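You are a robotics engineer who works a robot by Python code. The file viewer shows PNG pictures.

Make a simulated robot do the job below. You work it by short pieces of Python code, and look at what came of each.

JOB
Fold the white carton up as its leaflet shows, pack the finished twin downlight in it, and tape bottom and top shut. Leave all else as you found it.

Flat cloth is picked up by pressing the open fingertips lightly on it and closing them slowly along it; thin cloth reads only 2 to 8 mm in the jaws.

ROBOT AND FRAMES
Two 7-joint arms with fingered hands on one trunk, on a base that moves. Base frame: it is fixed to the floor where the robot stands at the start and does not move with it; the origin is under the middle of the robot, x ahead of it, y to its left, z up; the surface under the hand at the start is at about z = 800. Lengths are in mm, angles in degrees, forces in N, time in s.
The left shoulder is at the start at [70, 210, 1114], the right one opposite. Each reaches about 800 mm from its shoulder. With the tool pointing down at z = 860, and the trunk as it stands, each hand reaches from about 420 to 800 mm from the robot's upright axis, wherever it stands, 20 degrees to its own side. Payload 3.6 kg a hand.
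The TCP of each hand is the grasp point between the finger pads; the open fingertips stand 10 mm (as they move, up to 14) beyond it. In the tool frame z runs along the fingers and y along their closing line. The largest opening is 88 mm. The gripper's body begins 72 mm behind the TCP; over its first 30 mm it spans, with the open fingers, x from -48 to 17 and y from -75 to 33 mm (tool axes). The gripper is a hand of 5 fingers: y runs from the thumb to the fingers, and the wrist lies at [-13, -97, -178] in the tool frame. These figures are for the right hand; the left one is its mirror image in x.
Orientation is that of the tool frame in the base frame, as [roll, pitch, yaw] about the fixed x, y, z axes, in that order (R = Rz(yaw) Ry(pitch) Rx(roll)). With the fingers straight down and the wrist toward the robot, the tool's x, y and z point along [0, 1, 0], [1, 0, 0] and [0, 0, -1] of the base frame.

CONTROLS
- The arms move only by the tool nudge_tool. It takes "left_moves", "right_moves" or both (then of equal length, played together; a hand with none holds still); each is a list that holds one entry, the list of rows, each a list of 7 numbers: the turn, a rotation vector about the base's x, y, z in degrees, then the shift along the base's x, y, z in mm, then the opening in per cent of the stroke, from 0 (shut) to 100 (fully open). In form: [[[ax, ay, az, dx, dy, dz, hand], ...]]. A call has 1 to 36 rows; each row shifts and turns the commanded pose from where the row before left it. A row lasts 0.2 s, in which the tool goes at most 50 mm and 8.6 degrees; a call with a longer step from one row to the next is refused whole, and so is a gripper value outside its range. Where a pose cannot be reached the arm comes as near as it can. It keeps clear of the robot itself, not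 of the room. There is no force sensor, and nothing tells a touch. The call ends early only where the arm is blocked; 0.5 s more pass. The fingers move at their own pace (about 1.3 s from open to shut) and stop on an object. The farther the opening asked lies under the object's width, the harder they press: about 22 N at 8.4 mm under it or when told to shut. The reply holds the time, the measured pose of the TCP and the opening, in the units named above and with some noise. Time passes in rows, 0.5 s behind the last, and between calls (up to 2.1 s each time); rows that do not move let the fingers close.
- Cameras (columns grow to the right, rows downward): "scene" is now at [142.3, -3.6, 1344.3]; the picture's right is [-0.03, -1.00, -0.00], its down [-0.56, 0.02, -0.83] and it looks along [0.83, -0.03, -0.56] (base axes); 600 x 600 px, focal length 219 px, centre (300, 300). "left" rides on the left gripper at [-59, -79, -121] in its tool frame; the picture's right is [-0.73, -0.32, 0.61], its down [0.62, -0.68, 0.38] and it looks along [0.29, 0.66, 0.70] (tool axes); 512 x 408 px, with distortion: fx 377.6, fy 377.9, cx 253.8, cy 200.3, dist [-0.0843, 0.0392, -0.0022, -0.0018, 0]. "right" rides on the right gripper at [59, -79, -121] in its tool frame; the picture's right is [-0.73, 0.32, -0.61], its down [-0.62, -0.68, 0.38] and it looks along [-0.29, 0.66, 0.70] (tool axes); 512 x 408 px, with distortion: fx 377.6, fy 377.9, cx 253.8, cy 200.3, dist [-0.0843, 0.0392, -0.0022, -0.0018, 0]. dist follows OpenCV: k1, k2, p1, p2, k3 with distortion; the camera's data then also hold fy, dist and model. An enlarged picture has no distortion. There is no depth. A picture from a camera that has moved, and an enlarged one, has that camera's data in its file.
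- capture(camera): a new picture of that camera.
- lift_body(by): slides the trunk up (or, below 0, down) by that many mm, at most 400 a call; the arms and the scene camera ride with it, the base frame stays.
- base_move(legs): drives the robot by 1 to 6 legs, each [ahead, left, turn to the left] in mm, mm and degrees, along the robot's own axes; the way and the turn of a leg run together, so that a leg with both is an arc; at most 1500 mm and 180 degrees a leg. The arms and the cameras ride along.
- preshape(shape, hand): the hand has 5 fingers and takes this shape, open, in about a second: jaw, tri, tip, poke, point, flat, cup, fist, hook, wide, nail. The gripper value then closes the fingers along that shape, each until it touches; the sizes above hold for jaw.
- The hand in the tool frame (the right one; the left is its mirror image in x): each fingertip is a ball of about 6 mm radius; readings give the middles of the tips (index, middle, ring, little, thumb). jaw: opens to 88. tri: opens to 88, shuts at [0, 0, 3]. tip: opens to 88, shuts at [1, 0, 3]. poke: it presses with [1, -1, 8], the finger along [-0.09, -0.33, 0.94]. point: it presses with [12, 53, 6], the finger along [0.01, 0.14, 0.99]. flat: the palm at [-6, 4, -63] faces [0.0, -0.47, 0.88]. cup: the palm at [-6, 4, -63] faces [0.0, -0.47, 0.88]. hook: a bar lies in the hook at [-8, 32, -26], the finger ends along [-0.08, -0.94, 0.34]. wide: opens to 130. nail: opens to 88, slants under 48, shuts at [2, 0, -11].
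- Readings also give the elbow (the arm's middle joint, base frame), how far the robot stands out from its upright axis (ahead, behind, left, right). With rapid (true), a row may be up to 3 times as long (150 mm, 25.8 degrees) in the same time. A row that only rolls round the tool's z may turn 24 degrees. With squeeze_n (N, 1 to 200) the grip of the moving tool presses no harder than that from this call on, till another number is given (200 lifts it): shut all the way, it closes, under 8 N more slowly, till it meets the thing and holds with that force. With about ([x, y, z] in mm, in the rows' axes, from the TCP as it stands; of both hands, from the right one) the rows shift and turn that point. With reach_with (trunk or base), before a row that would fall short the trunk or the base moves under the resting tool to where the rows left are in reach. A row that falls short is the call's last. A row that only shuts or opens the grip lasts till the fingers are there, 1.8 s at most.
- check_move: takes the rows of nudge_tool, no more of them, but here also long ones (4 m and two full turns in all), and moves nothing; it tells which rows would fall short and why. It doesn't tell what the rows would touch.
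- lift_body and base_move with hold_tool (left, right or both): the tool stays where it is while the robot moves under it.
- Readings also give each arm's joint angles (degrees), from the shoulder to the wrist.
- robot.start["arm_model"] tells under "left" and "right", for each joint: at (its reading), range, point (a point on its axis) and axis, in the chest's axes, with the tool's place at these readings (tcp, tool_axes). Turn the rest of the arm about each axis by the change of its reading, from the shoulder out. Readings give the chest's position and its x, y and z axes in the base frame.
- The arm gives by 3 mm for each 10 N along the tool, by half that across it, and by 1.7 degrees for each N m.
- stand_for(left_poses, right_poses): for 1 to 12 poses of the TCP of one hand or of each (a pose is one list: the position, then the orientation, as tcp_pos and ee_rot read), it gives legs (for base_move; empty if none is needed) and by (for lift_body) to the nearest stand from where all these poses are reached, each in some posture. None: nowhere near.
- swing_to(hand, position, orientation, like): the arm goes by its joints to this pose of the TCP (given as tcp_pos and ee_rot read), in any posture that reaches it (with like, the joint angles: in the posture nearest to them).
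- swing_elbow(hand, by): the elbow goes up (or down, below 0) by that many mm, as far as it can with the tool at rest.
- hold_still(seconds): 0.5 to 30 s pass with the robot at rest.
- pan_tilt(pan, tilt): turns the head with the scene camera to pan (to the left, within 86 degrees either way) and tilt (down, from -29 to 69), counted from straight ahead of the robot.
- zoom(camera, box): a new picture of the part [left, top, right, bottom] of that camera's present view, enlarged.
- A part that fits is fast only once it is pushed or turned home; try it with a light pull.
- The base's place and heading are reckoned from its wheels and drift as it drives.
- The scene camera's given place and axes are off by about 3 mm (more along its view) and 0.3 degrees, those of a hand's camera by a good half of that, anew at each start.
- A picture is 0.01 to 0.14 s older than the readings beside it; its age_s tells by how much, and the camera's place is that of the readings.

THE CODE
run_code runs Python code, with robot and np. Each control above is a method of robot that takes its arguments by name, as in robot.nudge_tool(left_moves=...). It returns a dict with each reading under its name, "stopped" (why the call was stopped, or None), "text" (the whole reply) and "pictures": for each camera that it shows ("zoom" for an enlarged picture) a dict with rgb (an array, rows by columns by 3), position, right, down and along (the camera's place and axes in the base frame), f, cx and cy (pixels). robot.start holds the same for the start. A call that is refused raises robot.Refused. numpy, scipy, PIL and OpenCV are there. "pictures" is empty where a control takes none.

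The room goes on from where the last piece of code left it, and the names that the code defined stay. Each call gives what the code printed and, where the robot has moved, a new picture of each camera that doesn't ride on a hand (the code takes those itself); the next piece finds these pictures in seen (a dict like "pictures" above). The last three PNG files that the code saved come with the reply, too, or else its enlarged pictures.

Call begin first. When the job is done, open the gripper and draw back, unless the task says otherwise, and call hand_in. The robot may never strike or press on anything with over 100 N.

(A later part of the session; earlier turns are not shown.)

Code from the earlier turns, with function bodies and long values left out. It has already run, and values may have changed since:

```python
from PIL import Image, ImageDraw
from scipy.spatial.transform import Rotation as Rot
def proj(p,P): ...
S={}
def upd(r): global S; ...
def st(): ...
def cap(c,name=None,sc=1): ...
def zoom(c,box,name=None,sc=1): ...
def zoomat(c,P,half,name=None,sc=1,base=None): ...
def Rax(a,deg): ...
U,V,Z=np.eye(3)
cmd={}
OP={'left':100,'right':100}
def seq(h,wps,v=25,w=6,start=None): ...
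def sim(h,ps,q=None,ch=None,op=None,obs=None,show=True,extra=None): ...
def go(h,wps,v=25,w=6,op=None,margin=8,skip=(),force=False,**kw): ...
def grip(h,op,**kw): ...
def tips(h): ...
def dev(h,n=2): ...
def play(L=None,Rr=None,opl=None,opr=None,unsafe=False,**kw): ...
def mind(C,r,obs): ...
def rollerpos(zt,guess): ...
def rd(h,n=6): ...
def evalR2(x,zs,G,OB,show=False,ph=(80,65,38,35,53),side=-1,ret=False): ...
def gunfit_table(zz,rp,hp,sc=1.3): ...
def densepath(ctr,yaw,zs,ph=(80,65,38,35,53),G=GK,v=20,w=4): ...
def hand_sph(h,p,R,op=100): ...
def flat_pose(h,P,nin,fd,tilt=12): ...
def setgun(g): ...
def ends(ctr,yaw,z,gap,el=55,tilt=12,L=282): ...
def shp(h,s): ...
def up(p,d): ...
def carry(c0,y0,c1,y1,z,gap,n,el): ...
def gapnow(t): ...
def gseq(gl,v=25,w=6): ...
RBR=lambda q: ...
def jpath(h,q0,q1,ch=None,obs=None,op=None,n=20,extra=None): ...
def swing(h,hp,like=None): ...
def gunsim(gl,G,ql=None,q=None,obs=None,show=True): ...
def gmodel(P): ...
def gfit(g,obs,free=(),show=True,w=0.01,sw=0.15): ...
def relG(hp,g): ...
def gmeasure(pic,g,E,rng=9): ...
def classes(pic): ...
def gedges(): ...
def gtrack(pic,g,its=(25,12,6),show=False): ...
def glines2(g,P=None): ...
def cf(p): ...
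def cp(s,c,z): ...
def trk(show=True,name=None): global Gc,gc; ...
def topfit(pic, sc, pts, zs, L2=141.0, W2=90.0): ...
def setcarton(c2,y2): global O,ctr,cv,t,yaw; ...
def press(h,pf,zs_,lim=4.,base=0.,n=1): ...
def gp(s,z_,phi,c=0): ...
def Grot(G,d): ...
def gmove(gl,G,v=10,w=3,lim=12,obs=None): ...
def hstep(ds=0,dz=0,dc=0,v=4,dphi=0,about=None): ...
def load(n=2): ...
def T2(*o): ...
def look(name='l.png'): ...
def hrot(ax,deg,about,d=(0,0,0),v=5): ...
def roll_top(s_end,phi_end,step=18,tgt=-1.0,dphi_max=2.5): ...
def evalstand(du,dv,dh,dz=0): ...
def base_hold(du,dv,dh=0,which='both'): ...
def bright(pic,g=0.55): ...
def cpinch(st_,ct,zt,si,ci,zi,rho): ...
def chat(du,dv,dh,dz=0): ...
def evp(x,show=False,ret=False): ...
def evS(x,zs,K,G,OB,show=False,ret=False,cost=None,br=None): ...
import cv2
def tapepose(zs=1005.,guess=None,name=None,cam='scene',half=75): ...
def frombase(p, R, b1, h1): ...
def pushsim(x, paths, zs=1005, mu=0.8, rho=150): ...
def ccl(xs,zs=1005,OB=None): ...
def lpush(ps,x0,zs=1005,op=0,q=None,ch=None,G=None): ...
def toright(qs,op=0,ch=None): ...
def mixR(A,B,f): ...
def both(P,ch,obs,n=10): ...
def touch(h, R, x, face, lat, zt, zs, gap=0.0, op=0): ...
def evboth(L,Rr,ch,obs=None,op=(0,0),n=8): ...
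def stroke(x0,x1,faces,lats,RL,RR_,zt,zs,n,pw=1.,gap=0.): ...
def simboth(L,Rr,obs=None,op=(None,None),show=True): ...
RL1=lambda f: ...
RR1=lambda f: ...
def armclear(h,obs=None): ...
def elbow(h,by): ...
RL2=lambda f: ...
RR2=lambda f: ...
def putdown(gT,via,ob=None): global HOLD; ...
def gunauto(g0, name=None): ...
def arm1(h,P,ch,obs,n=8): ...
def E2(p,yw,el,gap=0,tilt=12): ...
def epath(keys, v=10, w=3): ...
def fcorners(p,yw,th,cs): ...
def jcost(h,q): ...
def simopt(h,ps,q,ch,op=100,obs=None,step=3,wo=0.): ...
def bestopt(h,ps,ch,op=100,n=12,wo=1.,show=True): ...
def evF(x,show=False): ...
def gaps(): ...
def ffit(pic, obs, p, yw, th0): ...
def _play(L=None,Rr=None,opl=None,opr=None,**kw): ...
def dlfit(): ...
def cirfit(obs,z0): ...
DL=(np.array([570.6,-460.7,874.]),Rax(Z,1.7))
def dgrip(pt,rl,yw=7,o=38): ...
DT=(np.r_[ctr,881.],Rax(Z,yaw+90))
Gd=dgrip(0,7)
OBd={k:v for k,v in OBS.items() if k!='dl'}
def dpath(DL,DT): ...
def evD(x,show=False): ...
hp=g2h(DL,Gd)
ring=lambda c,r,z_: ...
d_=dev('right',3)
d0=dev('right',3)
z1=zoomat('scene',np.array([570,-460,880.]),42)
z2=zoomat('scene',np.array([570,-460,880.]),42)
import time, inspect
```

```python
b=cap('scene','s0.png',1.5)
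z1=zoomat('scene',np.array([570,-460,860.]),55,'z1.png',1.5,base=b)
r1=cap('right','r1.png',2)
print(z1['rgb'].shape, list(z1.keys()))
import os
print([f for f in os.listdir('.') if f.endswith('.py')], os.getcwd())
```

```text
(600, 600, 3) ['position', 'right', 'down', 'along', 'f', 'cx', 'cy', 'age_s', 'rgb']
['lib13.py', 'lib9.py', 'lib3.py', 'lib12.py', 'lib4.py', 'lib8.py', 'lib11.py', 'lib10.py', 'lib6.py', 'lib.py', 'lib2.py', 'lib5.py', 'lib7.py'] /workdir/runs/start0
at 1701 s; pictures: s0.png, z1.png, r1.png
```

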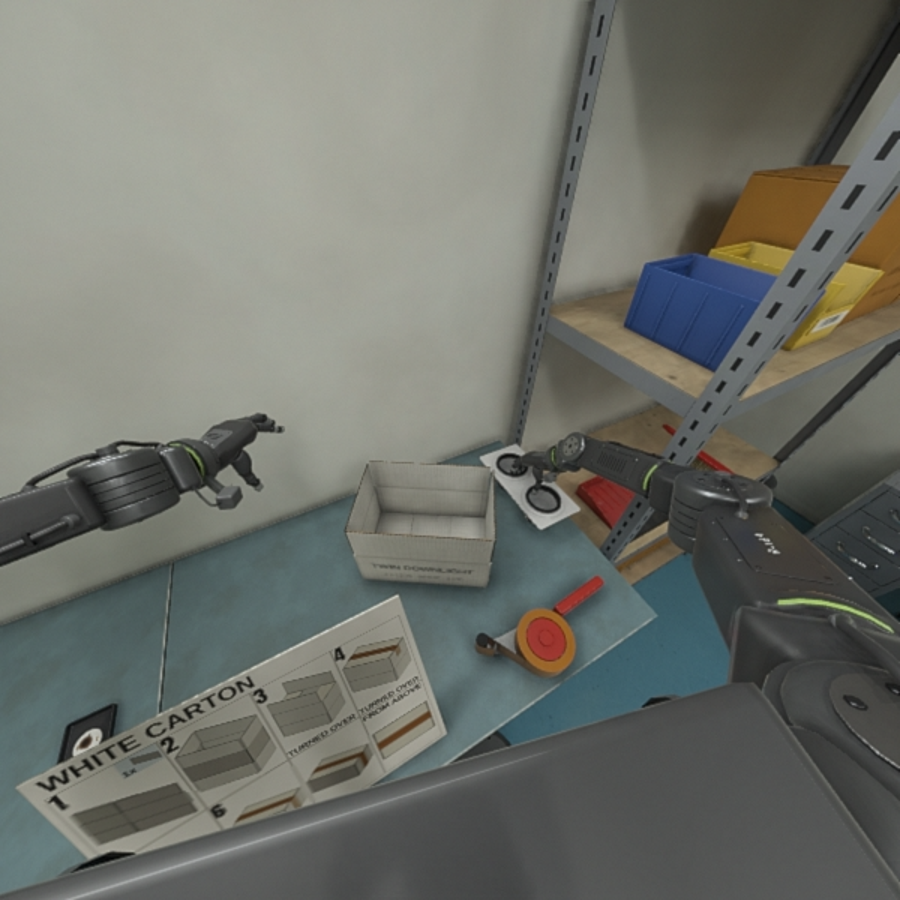

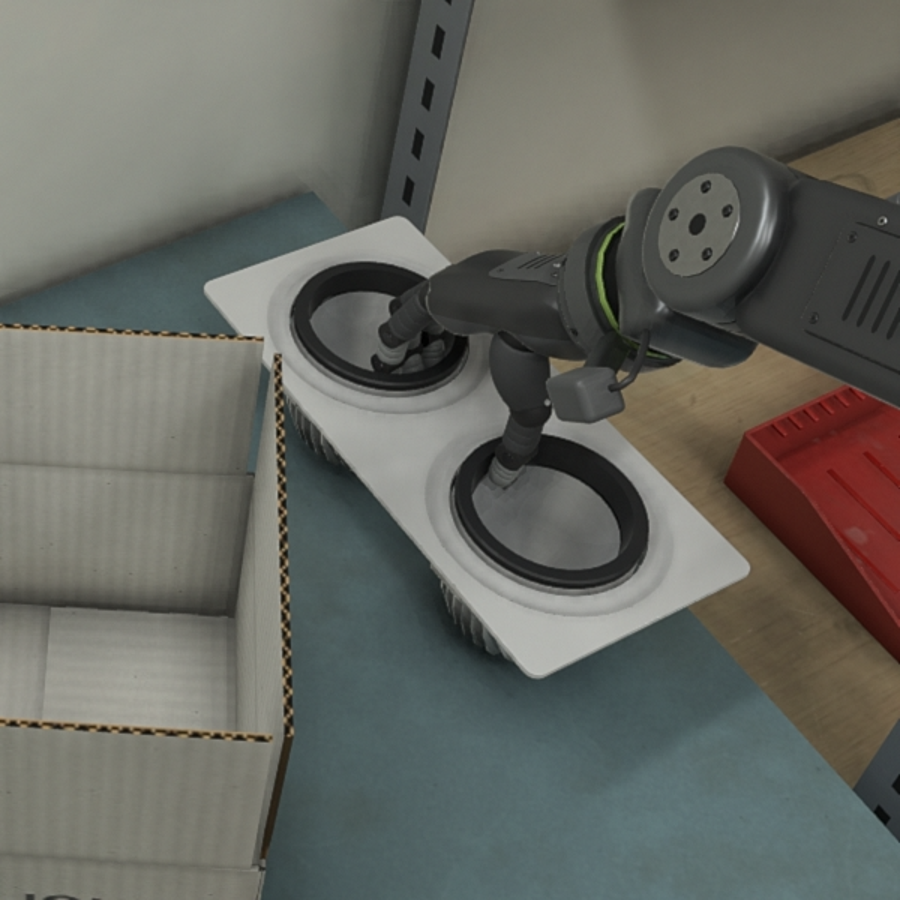

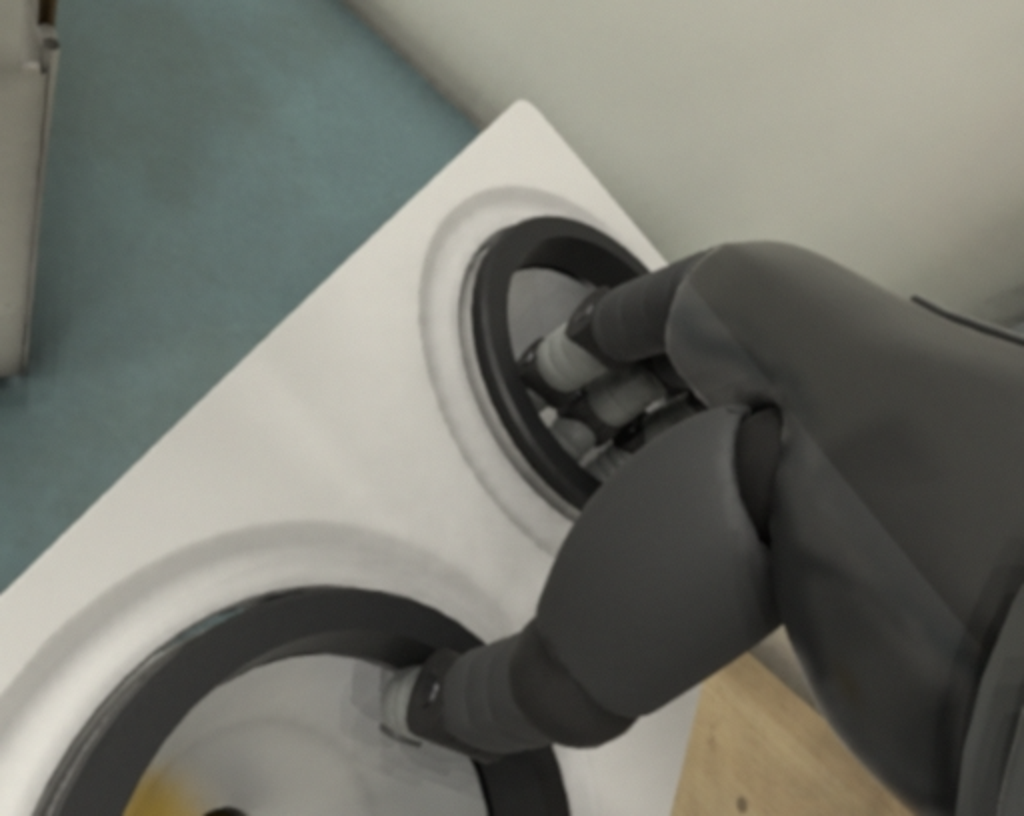

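```python
from scipy.optimize import least_squares
def dlfit(pic,px,sc=1.5,g0=None):
    g0=g0 or DL
    C=np.array([[129.5,64,0],[129.5,-64,0],[-129.5,-64,0],[-129.5,64,0]])
    px=np.array(px,float)/sc
    ok=~np.isnan(px[:,0])
    def res(x):
        R=Rot.from_rotvec(np.radians(x[3:])).as_matrix()@g0[1]
        return (proj(pic,(g0[0]+x[:3])+C@R.T)-px)[ok].ravel()
    r=least_squares(res,np.zeros(6));return g0[0]+r.x[:3],r.x[3:],np.abs(r.fun).max()
print(dlfit(z1,[(202,287),(403,213),(753,571),(537,681)]))
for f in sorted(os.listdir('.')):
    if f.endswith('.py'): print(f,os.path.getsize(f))
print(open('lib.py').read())
```

```text
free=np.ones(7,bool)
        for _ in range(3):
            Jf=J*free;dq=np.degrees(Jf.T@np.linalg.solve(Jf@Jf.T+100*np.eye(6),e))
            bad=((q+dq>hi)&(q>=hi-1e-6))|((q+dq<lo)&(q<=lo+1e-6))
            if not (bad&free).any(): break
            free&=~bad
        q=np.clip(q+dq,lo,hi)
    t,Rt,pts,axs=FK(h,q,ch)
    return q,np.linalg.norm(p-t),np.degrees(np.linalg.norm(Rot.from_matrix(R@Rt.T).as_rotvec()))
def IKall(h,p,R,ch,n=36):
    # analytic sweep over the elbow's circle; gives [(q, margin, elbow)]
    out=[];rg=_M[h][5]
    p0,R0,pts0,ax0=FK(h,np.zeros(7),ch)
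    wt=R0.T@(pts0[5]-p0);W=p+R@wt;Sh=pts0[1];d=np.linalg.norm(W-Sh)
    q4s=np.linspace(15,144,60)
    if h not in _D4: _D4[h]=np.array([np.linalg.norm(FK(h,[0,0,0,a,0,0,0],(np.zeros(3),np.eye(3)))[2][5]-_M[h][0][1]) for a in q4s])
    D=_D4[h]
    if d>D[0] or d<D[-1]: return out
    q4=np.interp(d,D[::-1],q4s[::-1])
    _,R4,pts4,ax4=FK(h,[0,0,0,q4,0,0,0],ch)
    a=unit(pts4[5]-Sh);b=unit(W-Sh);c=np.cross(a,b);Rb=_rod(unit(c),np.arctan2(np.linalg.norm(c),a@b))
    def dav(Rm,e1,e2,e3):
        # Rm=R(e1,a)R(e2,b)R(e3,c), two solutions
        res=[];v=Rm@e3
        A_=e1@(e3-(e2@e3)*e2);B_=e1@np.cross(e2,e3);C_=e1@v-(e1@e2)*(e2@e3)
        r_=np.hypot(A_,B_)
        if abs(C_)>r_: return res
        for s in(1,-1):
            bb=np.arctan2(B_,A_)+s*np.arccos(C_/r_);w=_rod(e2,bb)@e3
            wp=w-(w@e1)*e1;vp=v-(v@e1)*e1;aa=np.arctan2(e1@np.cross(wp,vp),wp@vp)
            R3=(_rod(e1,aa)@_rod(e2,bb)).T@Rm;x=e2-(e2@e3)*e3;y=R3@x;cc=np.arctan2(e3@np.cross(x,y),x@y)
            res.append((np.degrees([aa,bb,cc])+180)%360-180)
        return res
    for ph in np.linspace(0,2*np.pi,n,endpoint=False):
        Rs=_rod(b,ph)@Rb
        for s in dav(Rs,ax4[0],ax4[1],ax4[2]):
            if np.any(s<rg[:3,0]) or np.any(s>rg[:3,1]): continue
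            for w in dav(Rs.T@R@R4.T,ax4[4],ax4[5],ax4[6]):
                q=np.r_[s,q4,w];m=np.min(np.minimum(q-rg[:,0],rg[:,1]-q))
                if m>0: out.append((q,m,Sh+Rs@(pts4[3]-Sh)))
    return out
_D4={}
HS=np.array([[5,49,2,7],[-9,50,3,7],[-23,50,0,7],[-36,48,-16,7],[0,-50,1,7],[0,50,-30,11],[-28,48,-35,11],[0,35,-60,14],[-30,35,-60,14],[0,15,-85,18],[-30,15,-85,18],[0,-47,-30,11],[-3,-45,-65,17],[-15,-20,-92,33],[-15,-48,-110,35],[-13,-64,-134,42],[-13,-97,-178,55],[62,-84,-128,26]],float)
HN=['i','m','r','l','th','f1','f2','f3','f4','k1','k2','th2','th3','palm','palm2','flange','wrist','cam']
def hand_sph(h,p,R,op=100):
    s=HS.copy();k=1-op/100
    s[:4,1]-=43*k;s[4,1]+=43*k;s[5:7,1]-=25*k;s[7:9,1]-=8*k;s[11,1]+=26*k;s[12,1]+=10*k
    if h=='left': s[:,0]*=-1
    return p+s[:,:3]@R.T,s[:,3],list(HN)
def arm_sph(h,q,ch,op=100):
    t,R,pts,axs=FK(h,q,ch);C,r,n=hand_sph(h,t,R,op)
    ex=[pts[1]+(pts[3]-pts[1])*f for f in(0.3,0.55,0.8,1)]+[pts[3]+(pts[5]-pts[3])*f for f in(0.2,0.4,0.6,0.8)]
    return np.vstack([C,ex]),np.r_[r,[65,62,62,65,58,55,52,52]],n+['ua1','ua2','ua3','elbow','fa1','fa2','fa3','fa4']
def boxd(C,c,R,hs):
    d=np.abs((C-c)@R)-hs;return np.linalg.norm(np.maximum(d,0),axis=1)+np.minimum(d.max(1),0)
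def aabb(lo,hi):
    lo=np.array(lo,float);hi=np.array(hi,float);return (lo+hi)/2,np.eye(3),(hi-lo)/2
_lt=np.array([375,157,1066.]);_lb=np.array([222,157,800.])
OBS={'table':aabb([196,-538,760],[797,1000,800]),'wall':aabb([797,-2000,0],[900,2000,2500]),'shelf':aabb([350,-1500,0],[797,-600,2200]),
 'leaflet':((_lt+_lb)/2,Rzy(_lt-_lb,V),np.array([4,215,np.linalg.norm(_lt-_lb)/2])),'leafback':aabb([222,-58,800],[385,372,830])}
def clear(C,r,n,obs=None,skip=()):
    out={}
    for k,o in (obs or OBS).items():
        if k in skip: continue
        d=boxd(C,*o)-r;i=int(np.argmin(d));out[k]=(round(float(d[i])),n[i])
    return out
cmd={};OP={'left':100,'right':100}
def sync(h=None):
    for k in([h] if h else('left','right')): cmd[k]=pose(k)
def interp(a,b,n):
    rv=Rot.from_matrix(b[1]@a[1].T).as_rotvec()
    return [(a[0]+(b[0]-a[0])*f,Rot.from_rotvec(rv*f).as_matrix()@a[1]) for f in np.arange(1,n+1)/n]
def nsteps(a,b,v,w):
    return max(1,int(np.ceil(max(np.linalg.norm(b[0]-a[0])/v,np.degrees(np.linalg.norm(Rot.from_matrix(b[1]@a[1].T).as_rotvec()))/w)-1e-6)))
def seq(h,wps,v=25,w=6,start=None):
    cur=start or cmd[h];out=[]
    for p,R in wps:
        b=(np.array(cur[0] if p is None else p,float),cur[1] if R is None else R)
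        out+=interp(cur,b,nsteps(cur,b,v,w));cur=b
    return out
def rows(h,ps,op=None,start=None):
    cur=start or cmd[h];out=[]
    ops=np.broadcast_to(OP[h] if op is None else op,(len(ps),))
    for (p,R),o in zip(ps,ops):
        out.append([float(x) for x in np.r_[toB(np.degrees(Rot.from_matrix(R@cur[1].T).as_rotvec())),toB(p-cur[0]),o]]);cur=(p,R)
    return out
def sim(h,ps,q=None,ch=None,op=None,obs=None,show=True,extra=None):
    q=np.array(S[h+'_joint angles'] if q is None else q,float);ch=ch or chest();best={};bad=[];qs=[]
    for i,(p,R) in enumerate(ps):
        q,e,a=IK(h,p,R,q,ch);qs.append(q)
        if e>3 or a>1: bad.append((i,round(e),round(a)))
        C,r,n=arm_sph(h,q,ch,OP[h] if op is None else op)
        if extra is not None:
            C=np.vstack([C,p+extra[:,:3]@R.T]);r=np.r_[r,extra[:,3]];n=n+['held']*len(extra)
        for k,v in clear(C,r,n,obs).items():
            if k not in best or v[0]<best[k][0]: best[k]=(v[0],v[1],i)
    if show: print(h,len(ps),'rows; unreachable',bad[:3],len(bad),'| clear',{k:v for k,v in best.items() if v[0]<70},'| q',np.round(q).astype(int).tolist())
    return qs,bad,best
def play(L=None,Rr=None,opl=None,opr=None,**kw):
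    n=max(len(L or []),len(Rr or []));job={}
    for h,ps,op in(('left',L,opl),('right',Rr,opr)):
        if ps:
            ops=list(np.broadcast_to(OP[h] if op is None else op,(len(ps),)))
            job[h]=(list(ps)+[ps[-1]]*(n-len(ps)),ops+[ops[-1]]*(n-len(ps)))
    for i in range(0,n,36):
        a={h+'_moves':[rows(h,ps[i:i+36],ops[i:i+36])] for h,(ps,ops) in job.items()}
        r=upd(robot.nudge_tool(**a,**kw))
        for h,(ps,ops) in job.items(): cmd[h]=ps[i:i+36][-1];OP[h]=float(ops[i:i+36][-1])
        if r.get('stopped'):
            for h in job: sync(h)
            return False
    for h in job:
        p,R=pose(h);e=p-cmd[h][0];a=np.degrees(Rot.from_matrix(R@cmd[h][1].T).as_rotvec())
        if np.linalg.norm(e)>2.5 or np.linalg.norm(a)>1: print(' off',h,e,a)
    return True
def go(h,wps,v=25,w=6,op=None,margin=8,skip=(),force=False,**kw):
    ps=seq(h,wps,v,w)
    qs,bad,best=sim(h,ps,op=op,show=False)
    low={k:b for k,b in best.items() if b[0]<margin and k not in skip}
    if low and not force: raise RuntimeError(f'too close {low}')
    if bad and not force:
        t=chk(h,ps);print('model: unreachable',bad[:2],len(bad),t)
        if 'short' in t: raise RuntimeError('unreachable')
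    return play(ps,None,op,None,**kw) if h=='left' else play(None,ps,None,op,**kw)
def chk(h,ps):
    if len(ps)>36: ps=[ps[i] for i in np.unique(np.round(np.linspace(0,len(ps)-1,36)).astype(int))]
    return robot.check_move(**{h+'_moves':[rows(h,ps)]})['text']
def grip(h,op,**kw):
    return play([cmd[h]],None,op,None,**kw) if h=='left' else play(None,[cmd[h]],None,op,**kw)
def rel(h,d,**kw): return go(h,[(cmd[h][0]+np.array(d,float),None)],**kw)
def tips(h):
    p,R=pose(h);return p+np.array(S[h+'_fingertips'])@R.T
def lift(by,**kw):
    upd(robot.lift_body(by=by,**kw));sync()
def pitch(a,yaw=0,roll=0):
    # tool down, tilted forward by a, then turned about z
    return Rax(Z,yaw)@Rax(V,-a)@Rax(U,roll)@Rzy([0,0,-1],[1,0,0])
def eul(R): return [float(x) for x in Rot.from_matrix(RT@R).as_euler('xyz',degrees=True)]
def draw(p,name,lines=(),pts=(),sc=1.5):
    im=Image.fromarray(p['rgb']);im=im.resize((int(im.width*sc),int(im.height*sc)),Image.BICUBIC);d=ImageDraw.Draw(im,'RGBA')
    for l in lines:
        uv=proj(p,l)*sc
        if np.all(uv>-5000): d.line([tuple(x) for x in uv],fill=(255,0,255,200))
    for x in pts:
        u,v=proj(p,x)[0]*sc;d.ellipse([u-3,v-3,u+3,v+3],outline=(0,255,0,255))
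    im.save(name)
at 1701 s; pictures: none, as the robot has not moved
```

```python
print(dlfit(z1,[(202,287),(403,213),(753,571),(537,681)]))
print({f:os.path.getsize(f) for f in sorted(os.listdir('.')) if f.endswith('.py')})
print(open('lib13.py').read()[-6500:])
```

```text
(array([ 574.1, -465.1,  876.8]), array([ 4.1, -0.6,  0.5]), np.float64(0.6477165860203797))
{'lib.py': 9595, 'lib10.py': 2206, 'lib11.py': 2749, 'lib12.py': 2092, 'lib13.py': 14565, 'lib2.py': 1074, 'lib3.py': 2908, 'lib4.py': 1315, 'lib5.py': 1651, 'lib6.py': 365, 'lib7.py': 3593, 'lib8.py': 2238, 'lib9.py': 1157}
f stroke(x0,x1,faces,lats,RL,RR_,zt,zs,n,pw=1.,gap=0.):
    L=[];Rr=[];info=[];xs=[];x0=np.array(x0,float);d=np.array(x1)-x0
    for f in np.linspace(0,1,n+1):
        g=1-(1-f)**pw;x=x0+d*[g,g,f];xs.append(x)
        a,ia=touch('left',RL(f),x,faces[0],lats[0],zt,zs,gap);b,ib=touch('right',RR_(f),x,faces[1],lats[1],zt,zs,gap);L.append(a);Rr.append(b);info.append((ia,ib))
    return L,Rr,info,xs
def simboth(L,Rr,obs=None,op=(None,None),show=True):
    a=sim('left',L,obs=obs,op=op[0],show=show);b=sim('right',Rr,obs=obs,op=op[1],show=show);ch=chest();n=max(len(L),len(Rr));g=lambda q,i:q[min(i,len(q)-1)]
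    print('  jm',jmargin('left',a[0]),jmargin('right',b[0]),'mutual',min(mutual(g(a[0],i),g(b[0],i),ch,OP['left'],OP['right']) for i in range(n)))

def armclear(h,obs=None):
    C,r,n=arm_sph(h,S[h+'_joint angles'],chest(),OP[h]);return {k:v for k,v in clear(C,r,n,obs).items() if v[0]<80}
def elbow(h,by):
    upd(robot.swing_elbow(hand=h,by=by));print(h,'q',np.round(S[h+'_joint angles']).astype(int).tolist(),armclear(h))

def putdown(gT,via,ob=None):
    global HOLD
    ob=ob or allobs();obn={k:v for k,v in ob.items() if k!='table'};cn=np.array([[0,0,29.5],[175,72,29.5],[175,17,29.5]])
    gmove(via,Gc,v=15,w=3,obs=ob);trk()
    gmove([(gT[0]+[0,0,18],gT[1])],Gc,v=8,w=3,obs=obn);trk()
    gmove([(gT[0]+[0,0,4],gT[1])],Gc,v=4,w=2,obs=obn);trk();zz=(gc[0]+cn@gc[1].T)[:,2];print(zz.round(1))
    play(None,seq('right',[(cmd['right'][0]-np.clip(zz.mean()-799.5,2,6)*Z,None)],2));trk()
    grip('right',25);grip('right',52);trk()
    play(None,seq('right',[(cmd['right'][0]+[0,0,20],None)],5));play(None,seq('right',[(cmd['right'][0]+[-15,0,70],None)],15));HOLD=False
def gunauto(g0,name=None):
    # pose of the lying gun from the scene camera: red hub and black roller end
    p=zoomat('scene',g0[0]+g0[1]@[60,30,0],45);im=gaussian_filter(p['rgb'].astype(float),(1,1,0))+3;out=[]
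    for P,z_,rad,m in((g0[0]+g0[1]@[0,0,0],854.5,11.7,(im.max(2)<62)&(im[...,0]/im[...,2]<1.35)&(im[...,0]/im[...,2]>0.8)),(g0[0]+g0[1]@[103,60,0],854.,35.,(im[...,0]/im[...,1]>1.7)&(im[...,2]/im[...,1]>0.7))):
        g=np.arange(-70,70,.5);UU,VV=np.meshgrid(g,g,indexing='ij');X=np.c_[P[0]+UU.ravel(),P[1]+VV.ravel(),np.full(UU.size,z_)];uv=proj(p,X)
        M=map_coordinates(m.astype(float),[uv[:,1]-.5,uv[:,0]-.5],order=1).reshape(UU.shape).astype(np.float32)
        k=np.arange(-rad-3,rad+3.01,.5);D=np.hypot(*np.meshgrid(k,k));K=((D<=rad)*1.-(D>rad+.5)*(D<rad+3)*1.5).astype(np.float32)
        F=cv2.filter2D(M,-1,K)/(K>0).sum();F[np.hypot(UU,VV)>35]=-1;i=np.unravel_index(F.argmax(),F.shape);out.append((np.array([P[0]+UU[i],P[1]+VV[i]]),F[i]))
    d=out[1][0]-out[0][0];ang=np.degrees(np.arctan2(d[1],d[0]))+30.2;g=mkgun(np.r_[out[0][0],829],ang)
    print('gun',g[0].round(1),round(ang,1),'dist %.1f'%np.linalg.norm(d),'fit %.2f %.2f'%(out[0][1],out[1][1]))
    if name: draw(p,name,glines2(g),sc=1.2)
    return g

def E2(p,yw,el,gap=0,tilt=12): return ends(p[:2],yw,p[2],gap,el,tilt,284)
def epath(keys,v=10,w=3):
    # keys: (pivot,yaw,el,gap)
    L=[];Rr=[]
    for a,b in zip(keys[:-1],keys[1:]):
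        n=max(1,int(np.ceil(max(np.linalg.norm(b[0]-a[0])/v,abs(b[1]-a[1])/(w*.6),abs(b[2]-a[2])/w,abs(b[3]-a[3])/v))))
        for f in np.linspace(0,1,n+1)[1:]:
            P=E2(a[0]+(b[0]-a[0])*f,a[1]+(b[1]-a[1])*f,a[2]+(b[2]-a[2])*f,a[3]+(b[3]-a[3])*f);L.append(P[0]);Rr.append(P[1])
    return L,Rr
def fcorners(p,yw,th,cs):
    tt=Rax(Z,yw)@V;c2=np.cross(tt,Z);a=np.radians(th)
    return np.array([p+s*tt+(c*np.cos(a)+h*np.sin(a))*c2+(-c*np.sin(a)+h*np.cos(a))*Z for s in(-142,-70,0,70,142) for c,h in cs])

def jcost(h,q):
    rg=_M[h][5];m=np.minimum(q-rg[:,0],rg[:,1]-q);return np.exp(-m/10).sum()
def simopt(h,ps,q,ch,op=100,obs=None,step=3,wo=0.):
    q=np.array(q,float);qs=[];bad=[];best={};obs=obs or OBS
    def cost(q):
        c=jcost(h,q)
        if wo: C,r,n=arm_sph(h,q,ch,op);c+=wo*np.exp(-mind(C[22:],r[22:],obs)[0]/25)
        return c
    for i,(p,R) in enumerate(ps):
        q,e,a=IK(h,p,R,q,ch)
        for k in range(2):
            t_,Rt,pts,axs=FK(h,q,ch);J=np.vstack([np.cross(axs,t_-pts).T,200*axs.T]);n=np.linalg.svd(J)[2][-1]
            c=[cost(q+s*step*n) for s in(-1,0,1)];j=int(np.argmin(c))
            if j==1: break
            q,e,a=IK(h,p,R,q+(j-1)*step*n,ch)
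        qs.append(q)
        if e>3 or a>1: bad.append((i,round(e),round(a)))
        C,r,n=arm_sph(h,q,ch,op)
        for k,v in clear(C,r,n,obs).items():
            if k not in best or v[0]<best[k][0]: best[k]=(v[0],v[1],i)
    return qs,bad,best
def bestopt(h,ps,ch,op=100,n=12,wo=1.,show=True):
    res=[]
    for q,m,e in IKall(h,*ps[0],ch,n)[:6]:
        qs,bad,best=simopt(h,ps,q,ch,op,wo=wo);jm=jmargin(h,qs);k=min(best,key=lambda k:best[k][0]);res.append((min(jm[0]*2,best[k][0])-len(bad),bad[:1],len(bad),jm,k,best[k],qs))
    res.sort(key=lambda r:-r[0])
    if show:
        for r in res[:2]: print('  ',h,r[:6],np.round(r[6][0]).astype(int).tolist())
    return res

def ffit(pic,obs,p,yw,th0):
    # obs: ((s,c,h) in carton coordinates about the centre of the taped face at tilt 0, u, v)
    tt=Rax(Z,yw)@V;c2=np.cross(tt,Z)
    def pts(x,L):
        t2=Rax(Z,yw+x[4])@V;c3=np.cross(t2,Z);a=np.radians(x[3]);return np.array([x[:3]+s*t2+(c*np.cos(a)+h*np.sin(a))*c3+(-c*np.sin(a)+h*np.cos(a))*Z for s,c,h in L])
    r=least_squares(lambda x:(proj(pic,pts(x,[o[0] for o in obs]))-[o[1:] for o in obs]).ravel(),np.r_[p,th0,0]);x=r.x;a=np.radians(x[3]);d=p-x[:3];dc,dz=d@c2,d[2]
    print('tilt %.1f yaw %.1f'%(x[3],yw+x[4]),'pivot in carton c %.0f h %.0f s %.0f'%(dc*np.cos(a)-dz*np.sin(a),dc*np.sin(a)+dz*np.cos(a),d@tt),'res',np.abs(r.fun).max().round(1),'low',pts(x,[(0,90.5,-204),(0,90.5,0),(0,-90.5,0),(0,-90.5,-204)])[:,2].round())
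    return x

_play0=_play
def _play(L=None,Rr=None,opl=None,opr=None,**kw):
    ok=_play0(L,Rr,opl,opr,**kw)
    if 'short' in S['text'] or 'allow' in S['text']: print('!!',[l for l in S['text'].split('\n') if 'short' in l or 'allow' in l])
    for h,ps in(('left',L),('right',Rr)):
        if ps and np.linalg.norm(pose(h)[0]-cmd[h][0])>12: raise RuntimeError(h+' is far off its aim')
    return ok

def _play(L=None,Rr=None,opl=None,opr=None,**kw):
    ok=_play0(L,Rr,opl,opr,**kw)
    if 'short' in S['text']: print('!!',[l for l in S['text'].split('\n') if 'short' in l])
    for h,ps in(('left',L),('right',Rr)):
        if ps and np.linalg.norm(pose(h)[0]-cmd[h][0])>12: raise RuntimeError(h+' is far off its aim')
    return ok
at 1701 s; pictures: none, as the robot has not moved
```

```python
def dlslip(a,b):
    A=cv2.cvtColor(a['rgb'],cv2.COLOR_RGB2GRAY).astype(np.float32);B=cv2.cvtColor(b['rgb'],cv2.COLOR_RGB2GRAY).astype(np.float32)
    out=[]
    for (x0,y0,x1,y1) in((225,100,300,160),(60,285,190,350),(255,160,330,230),(185,310,260,385)):
        T=A[y0:y1,x0:x1];m=15;r=cv2.matchTemplate(B[y0-m:min(y1+m,408),x0-m:x1+m],T,cv2.TM_CCOEFF_NORMED);i=np.unravel_index(r.argmax(),r.shape)
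        def sub(v): return 0.5*(v[0]-v[2])/(v[0]-2*v[1]+v[2]) if len(v)==3 else 0
        out.append((round(i[1]-m+sub(r[i[0],max(i[1]-1,0):i[1]+2]),1),round(i[0]-m+sub(r[max(i[0]-1,0):i[0]+2,i[1]]),1),round(float(r.max()),2)))
    return out
rA=cap('right')
p0,R0=cmd['right'];print(p0,OP)
ps=[(p0+np.array(d,float),R0) for d in([0,0,4],[0,6,8],[0,12,4],[0,6,10],[0,0,2],[6,0,10],[0,0,2],[0,0,10],[0,0,4],[0,0,4])]
play(None,ps);upd(robot.hold_still(seconds=4))
rB=cap('right','r2.png',2);print(dlslip(rA,rB));st()
z2=zoomat('scene',np.array([570,-460,860.]),55,'z2.png',1.5)
```

```text
[ 570.  -456.5  886. ] {'left': 100.0, 'right': 0.0}
[(np.float64(0.9), np.float64(0.3), 1.0), (np.float64(1.6), np.float64(1.2), 0.99), (np.float64(0.9), np.float64(0.8), 0.98), (np.float64(0.7), np.float64(0.9), 0.99)]
left T [ 640.    60.3 1160.4] y [0.75, -0.52, 0.42] z [0.34, -0.24, -0.91] open 80.7 jaw q [97, 68, -108, 123, 29, -37, 70] elb [ 386.3  424.2 1342.6]
right T [ 570.4 -456.2  890.4] y [0.99, 0.15, -0.0] z [-0.02, 0.12, -0.99] open 54.0 jaw q [59, 42, -86, 49, 114, -31, -36] elb [ 226.2 -440.8 1204.7]
base T [56.6 14.7] -15.0 chest z 1330.5 t 1709.4
at 1710 s; pictures: scene, r2.png, z2.png
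```

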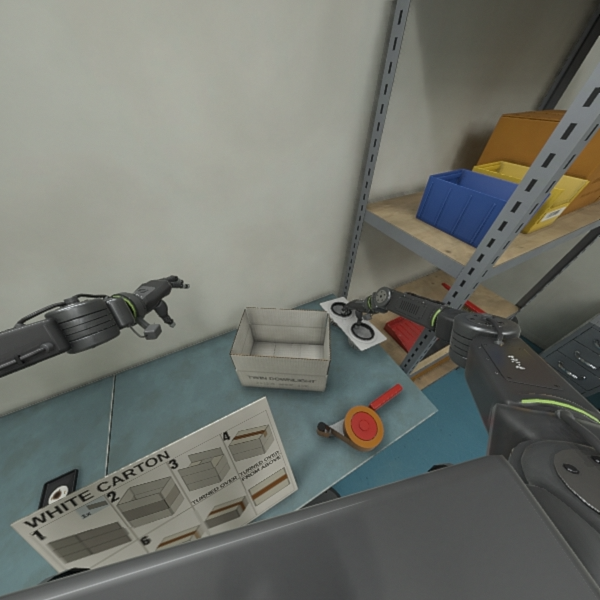

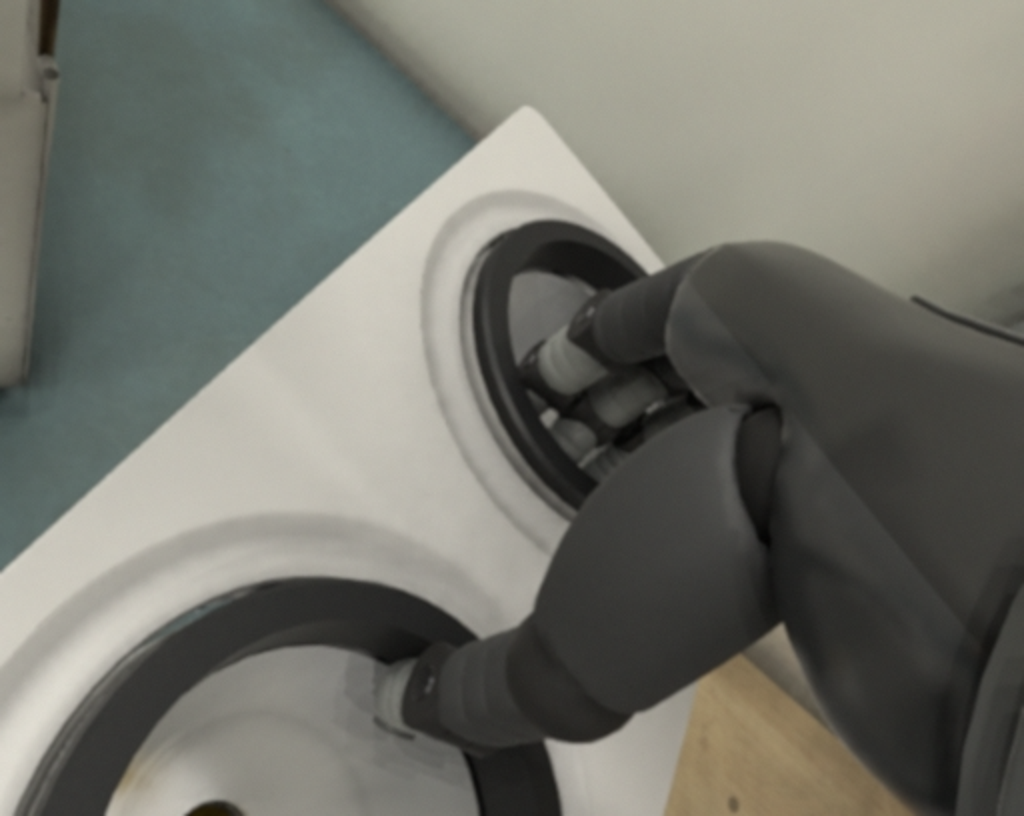

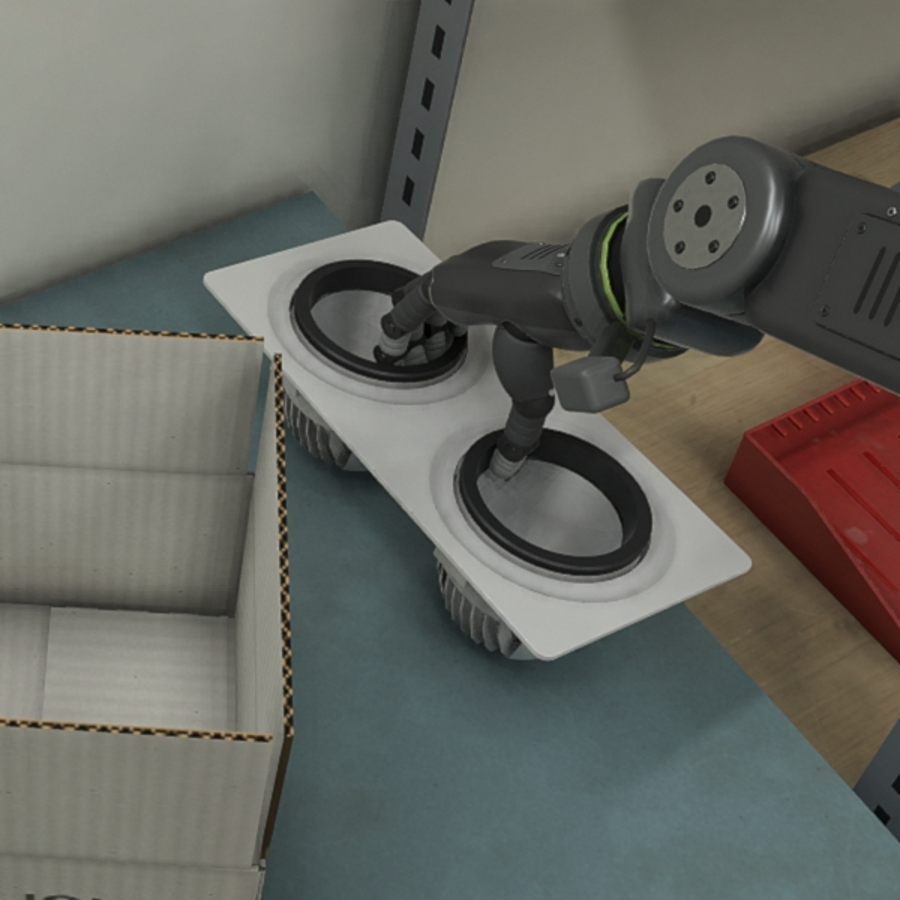

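```python
print(dlfit(z2,[(202,275),(393,218),(756,565),(546,662)]))
print(tips('right').round(1), np.round(S['right_fingertips'],1))
p0,R0=cmd['right']
play(None,seq('right',[(p0-[0,0,10],R0)],2.5))
z3=zoomat('scene',np.array([570,-460,860.]),55,'z3.png',1.5);print(dev('right'));print(tips('right').round(1))
```

```text
(array([ 573.1, -462.6,  885.3]), array([9.5, 1.1, 1.2]), np.float64(1.262407552482216))
[[ 606.7 -445.4  889. ]
 [ 604.7 -460.3  886.3]
 [ 607.6 -473.6  888. ]
 [ 611.7 -488.   897.1]
 [ 536.5 -460.8  887.1]] [[  4.9  37.5   2. ]
 [ -9.7  33.3   3. ]
 [-23.   34.2  -0.4]
 [-36.6  36.  -11.2]
 [  0.1 -34.2   3.3]]
(array([1.1, 0.9, 1. ]), array([-0.1, -0. , -0. ]))
[[ 606.7 -443.7  878.4]
 [ 605.4 -459.8  877. ]
 [ 608.3 -473.1  878.7]
 [ 612.3 -487.5  887.8]
 [ 537.7 -460.7  878.3]]
at 1715 s; pictures: scene, z3.png
```

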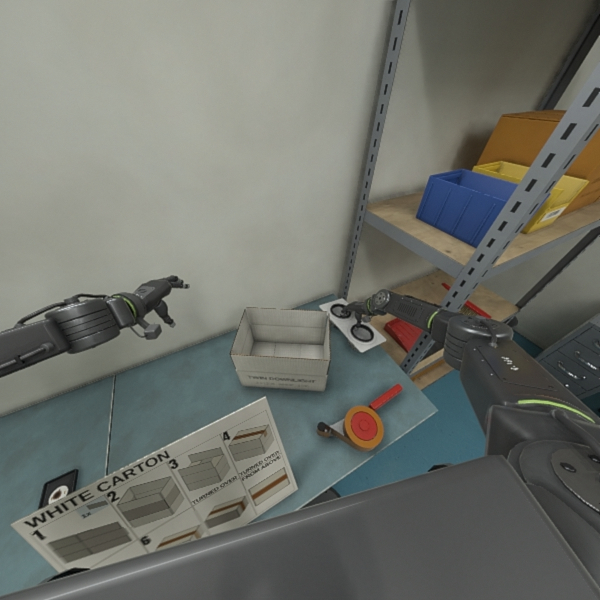

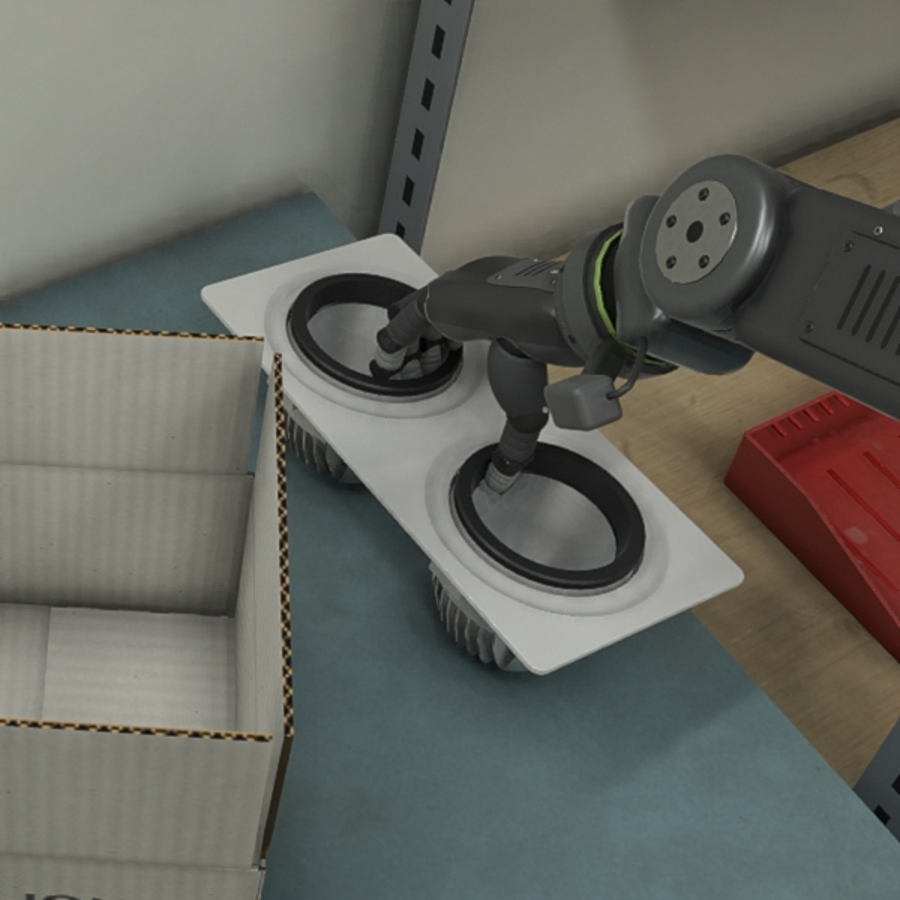

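```python
p0,R0=cmd['right']
play(None,seq('right',[(p0-[0,0,4],R0)],2));print(dev('right'))
play(None,seq('right',[(p0-[0,0,7],R0)],1.5));print(dev('right'),tips('right').round(1))
z3=zoomat('scene',np.array([570,-460,860.]),55,'z3.png',1.5)
r3=cap('right','r3.png',2)
```

```text
off right [-0.3 -0.1  3. ] [-0.3 -0.6 -0.2]
(array([-0.1, -0.1,  3.2]), array([-0.3, -0.6, -0.2]))
 off right [-0.1 -0.4  5.7] [-0.6 -0.9 -0.2]
(array([-0. , -0.4,  5.6]), array([-0.6, -1. , -0.2])) [[ 604.4 -446.2  875.5]
 [ 602.6 -460.8  874.8]
 [ 607.4 -473.5  877. ]
 [ 609.  -488.3  885.3]
 [ 535.2 -461.6  875. ]]
at 1723 s; pictures: scene, z3.png, r3.png
```

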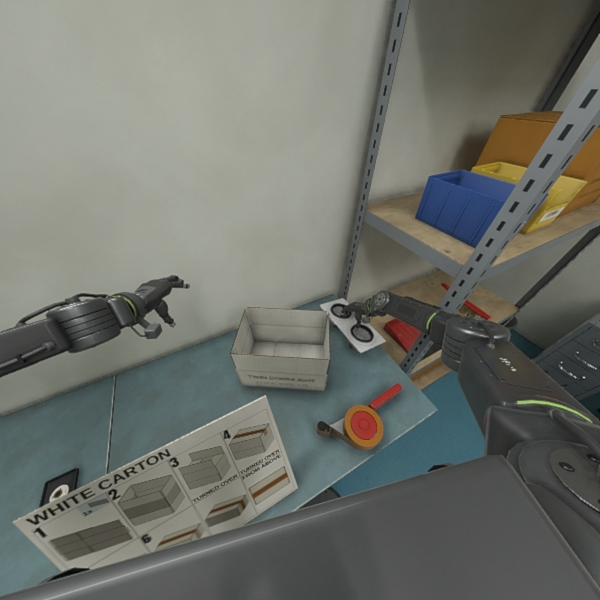

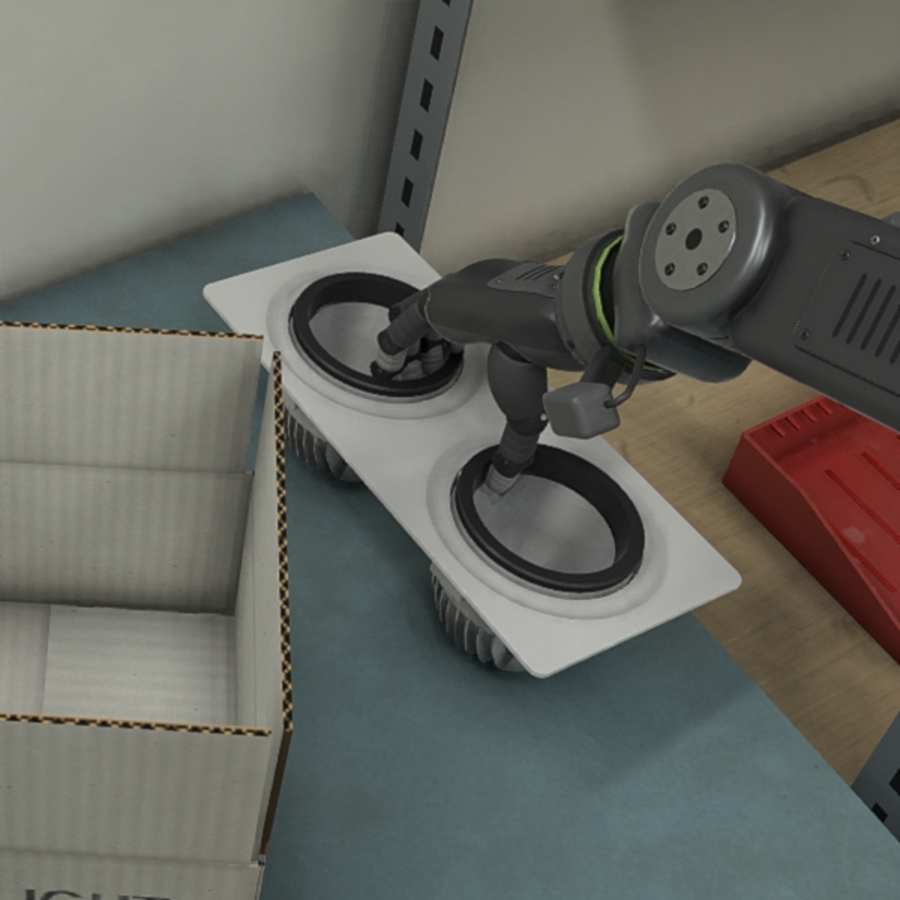

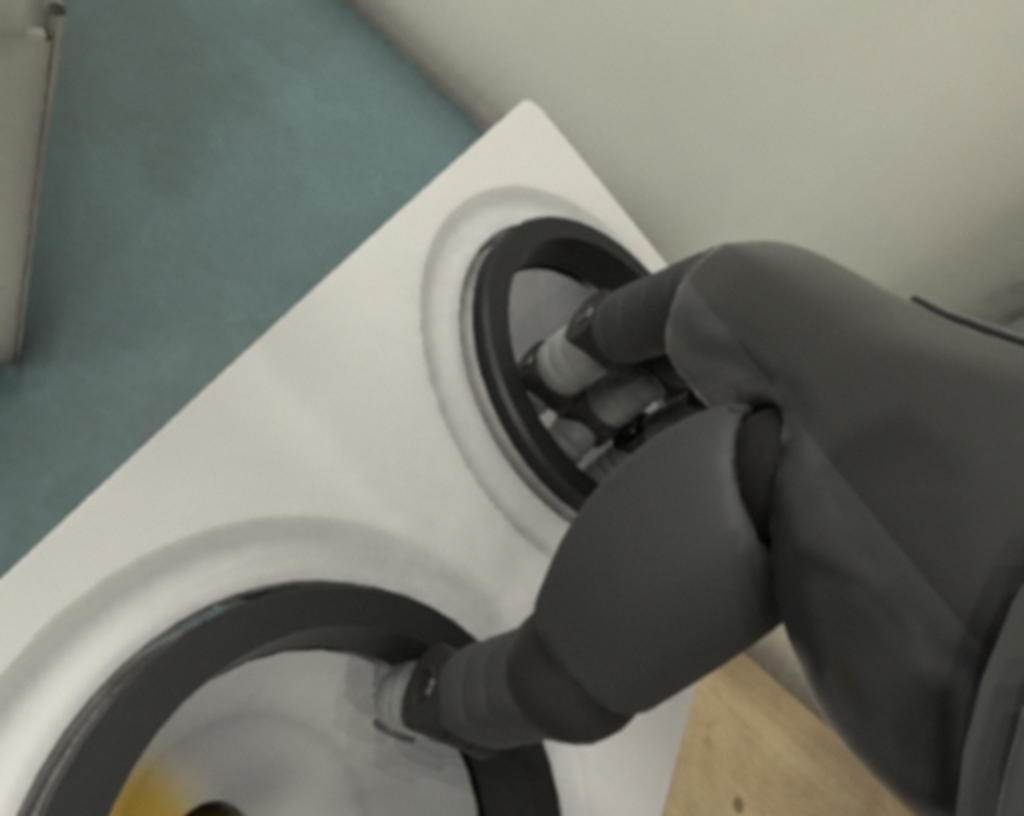

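```python
p0,R0=cmd['right'];print(p0)
play(None,seq('right',[(np.array([570,-456.5,887.]),R0)],3))
R1=Rax(U,-9)@R0
ps=seq('right',[(np.array([570,-455,887.]),R1)],3,1.5);sim('right',ps,obs=OBd)
play(None,ps)
def plate_auto(name=None,g=None,half=55):
    g=g or DLc
    p=zoomat('scene',g[0]-14*Z,half,name,1.5);return p
DLc=(np.array([570.6,-460,888.]),np.eye(3))
rA=cap('right','r1.png',2);z1=plate_auto('z1.png');print(S['right_opening'] if 'right_opening' in S else [k for k in S])
upd(robot.hold_still(seconds=15))
rB=cap('right','r2.png',2);z2=plate_auto('z2.png');st();print(dev('right'),np.round(S['right_fingertips'],1))
```

```text
[ 570.  -456.5  873. ]
right 6 rows; unreachable [] 0 | clear {'shelf': (24, 'wrist', 0)} | q [64, 43, -98, 56, 97, -23, -16]
 off right [ 2.8 -0.7  0.6] [-0.1 -0.1 -0.1]
54.4
left T [ 639.1   60.6 1160.6] y [0.75, -0.52, 0.42] z [0.34, -0.24, -0.91] open 80.7 jaw q [96, 67, -108, 123, 28, -37, 70] elb [ 385.3  421.5 1342.4]
right T [ 571.3 -455.8  887.2] y [0.99, 0.15, -0.02] z [-0.02, -0.04, -1.0] open 54.7 jaw q [65, 43, -99, 56, 98, -22, -16] elb [ 229.3 -445.5 1229.1]
base T [56.6 14.7] -15.0 chest z 1334.2 t 1744.4
(array([ 1.3, -0.8,  0.2]), array([-0.1,  0. , -0.1])) [[  5.1  35.6   4.2]
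 [ -9.1  32.2   3. ]
 [-23.4  34.4  -0.1]
 [-35.8  31.1  -9.8]
 [ -0.5 -33.9   2.3]]
at 1747 s; pictures: scene, z1.png, r2.png, z2.png
```

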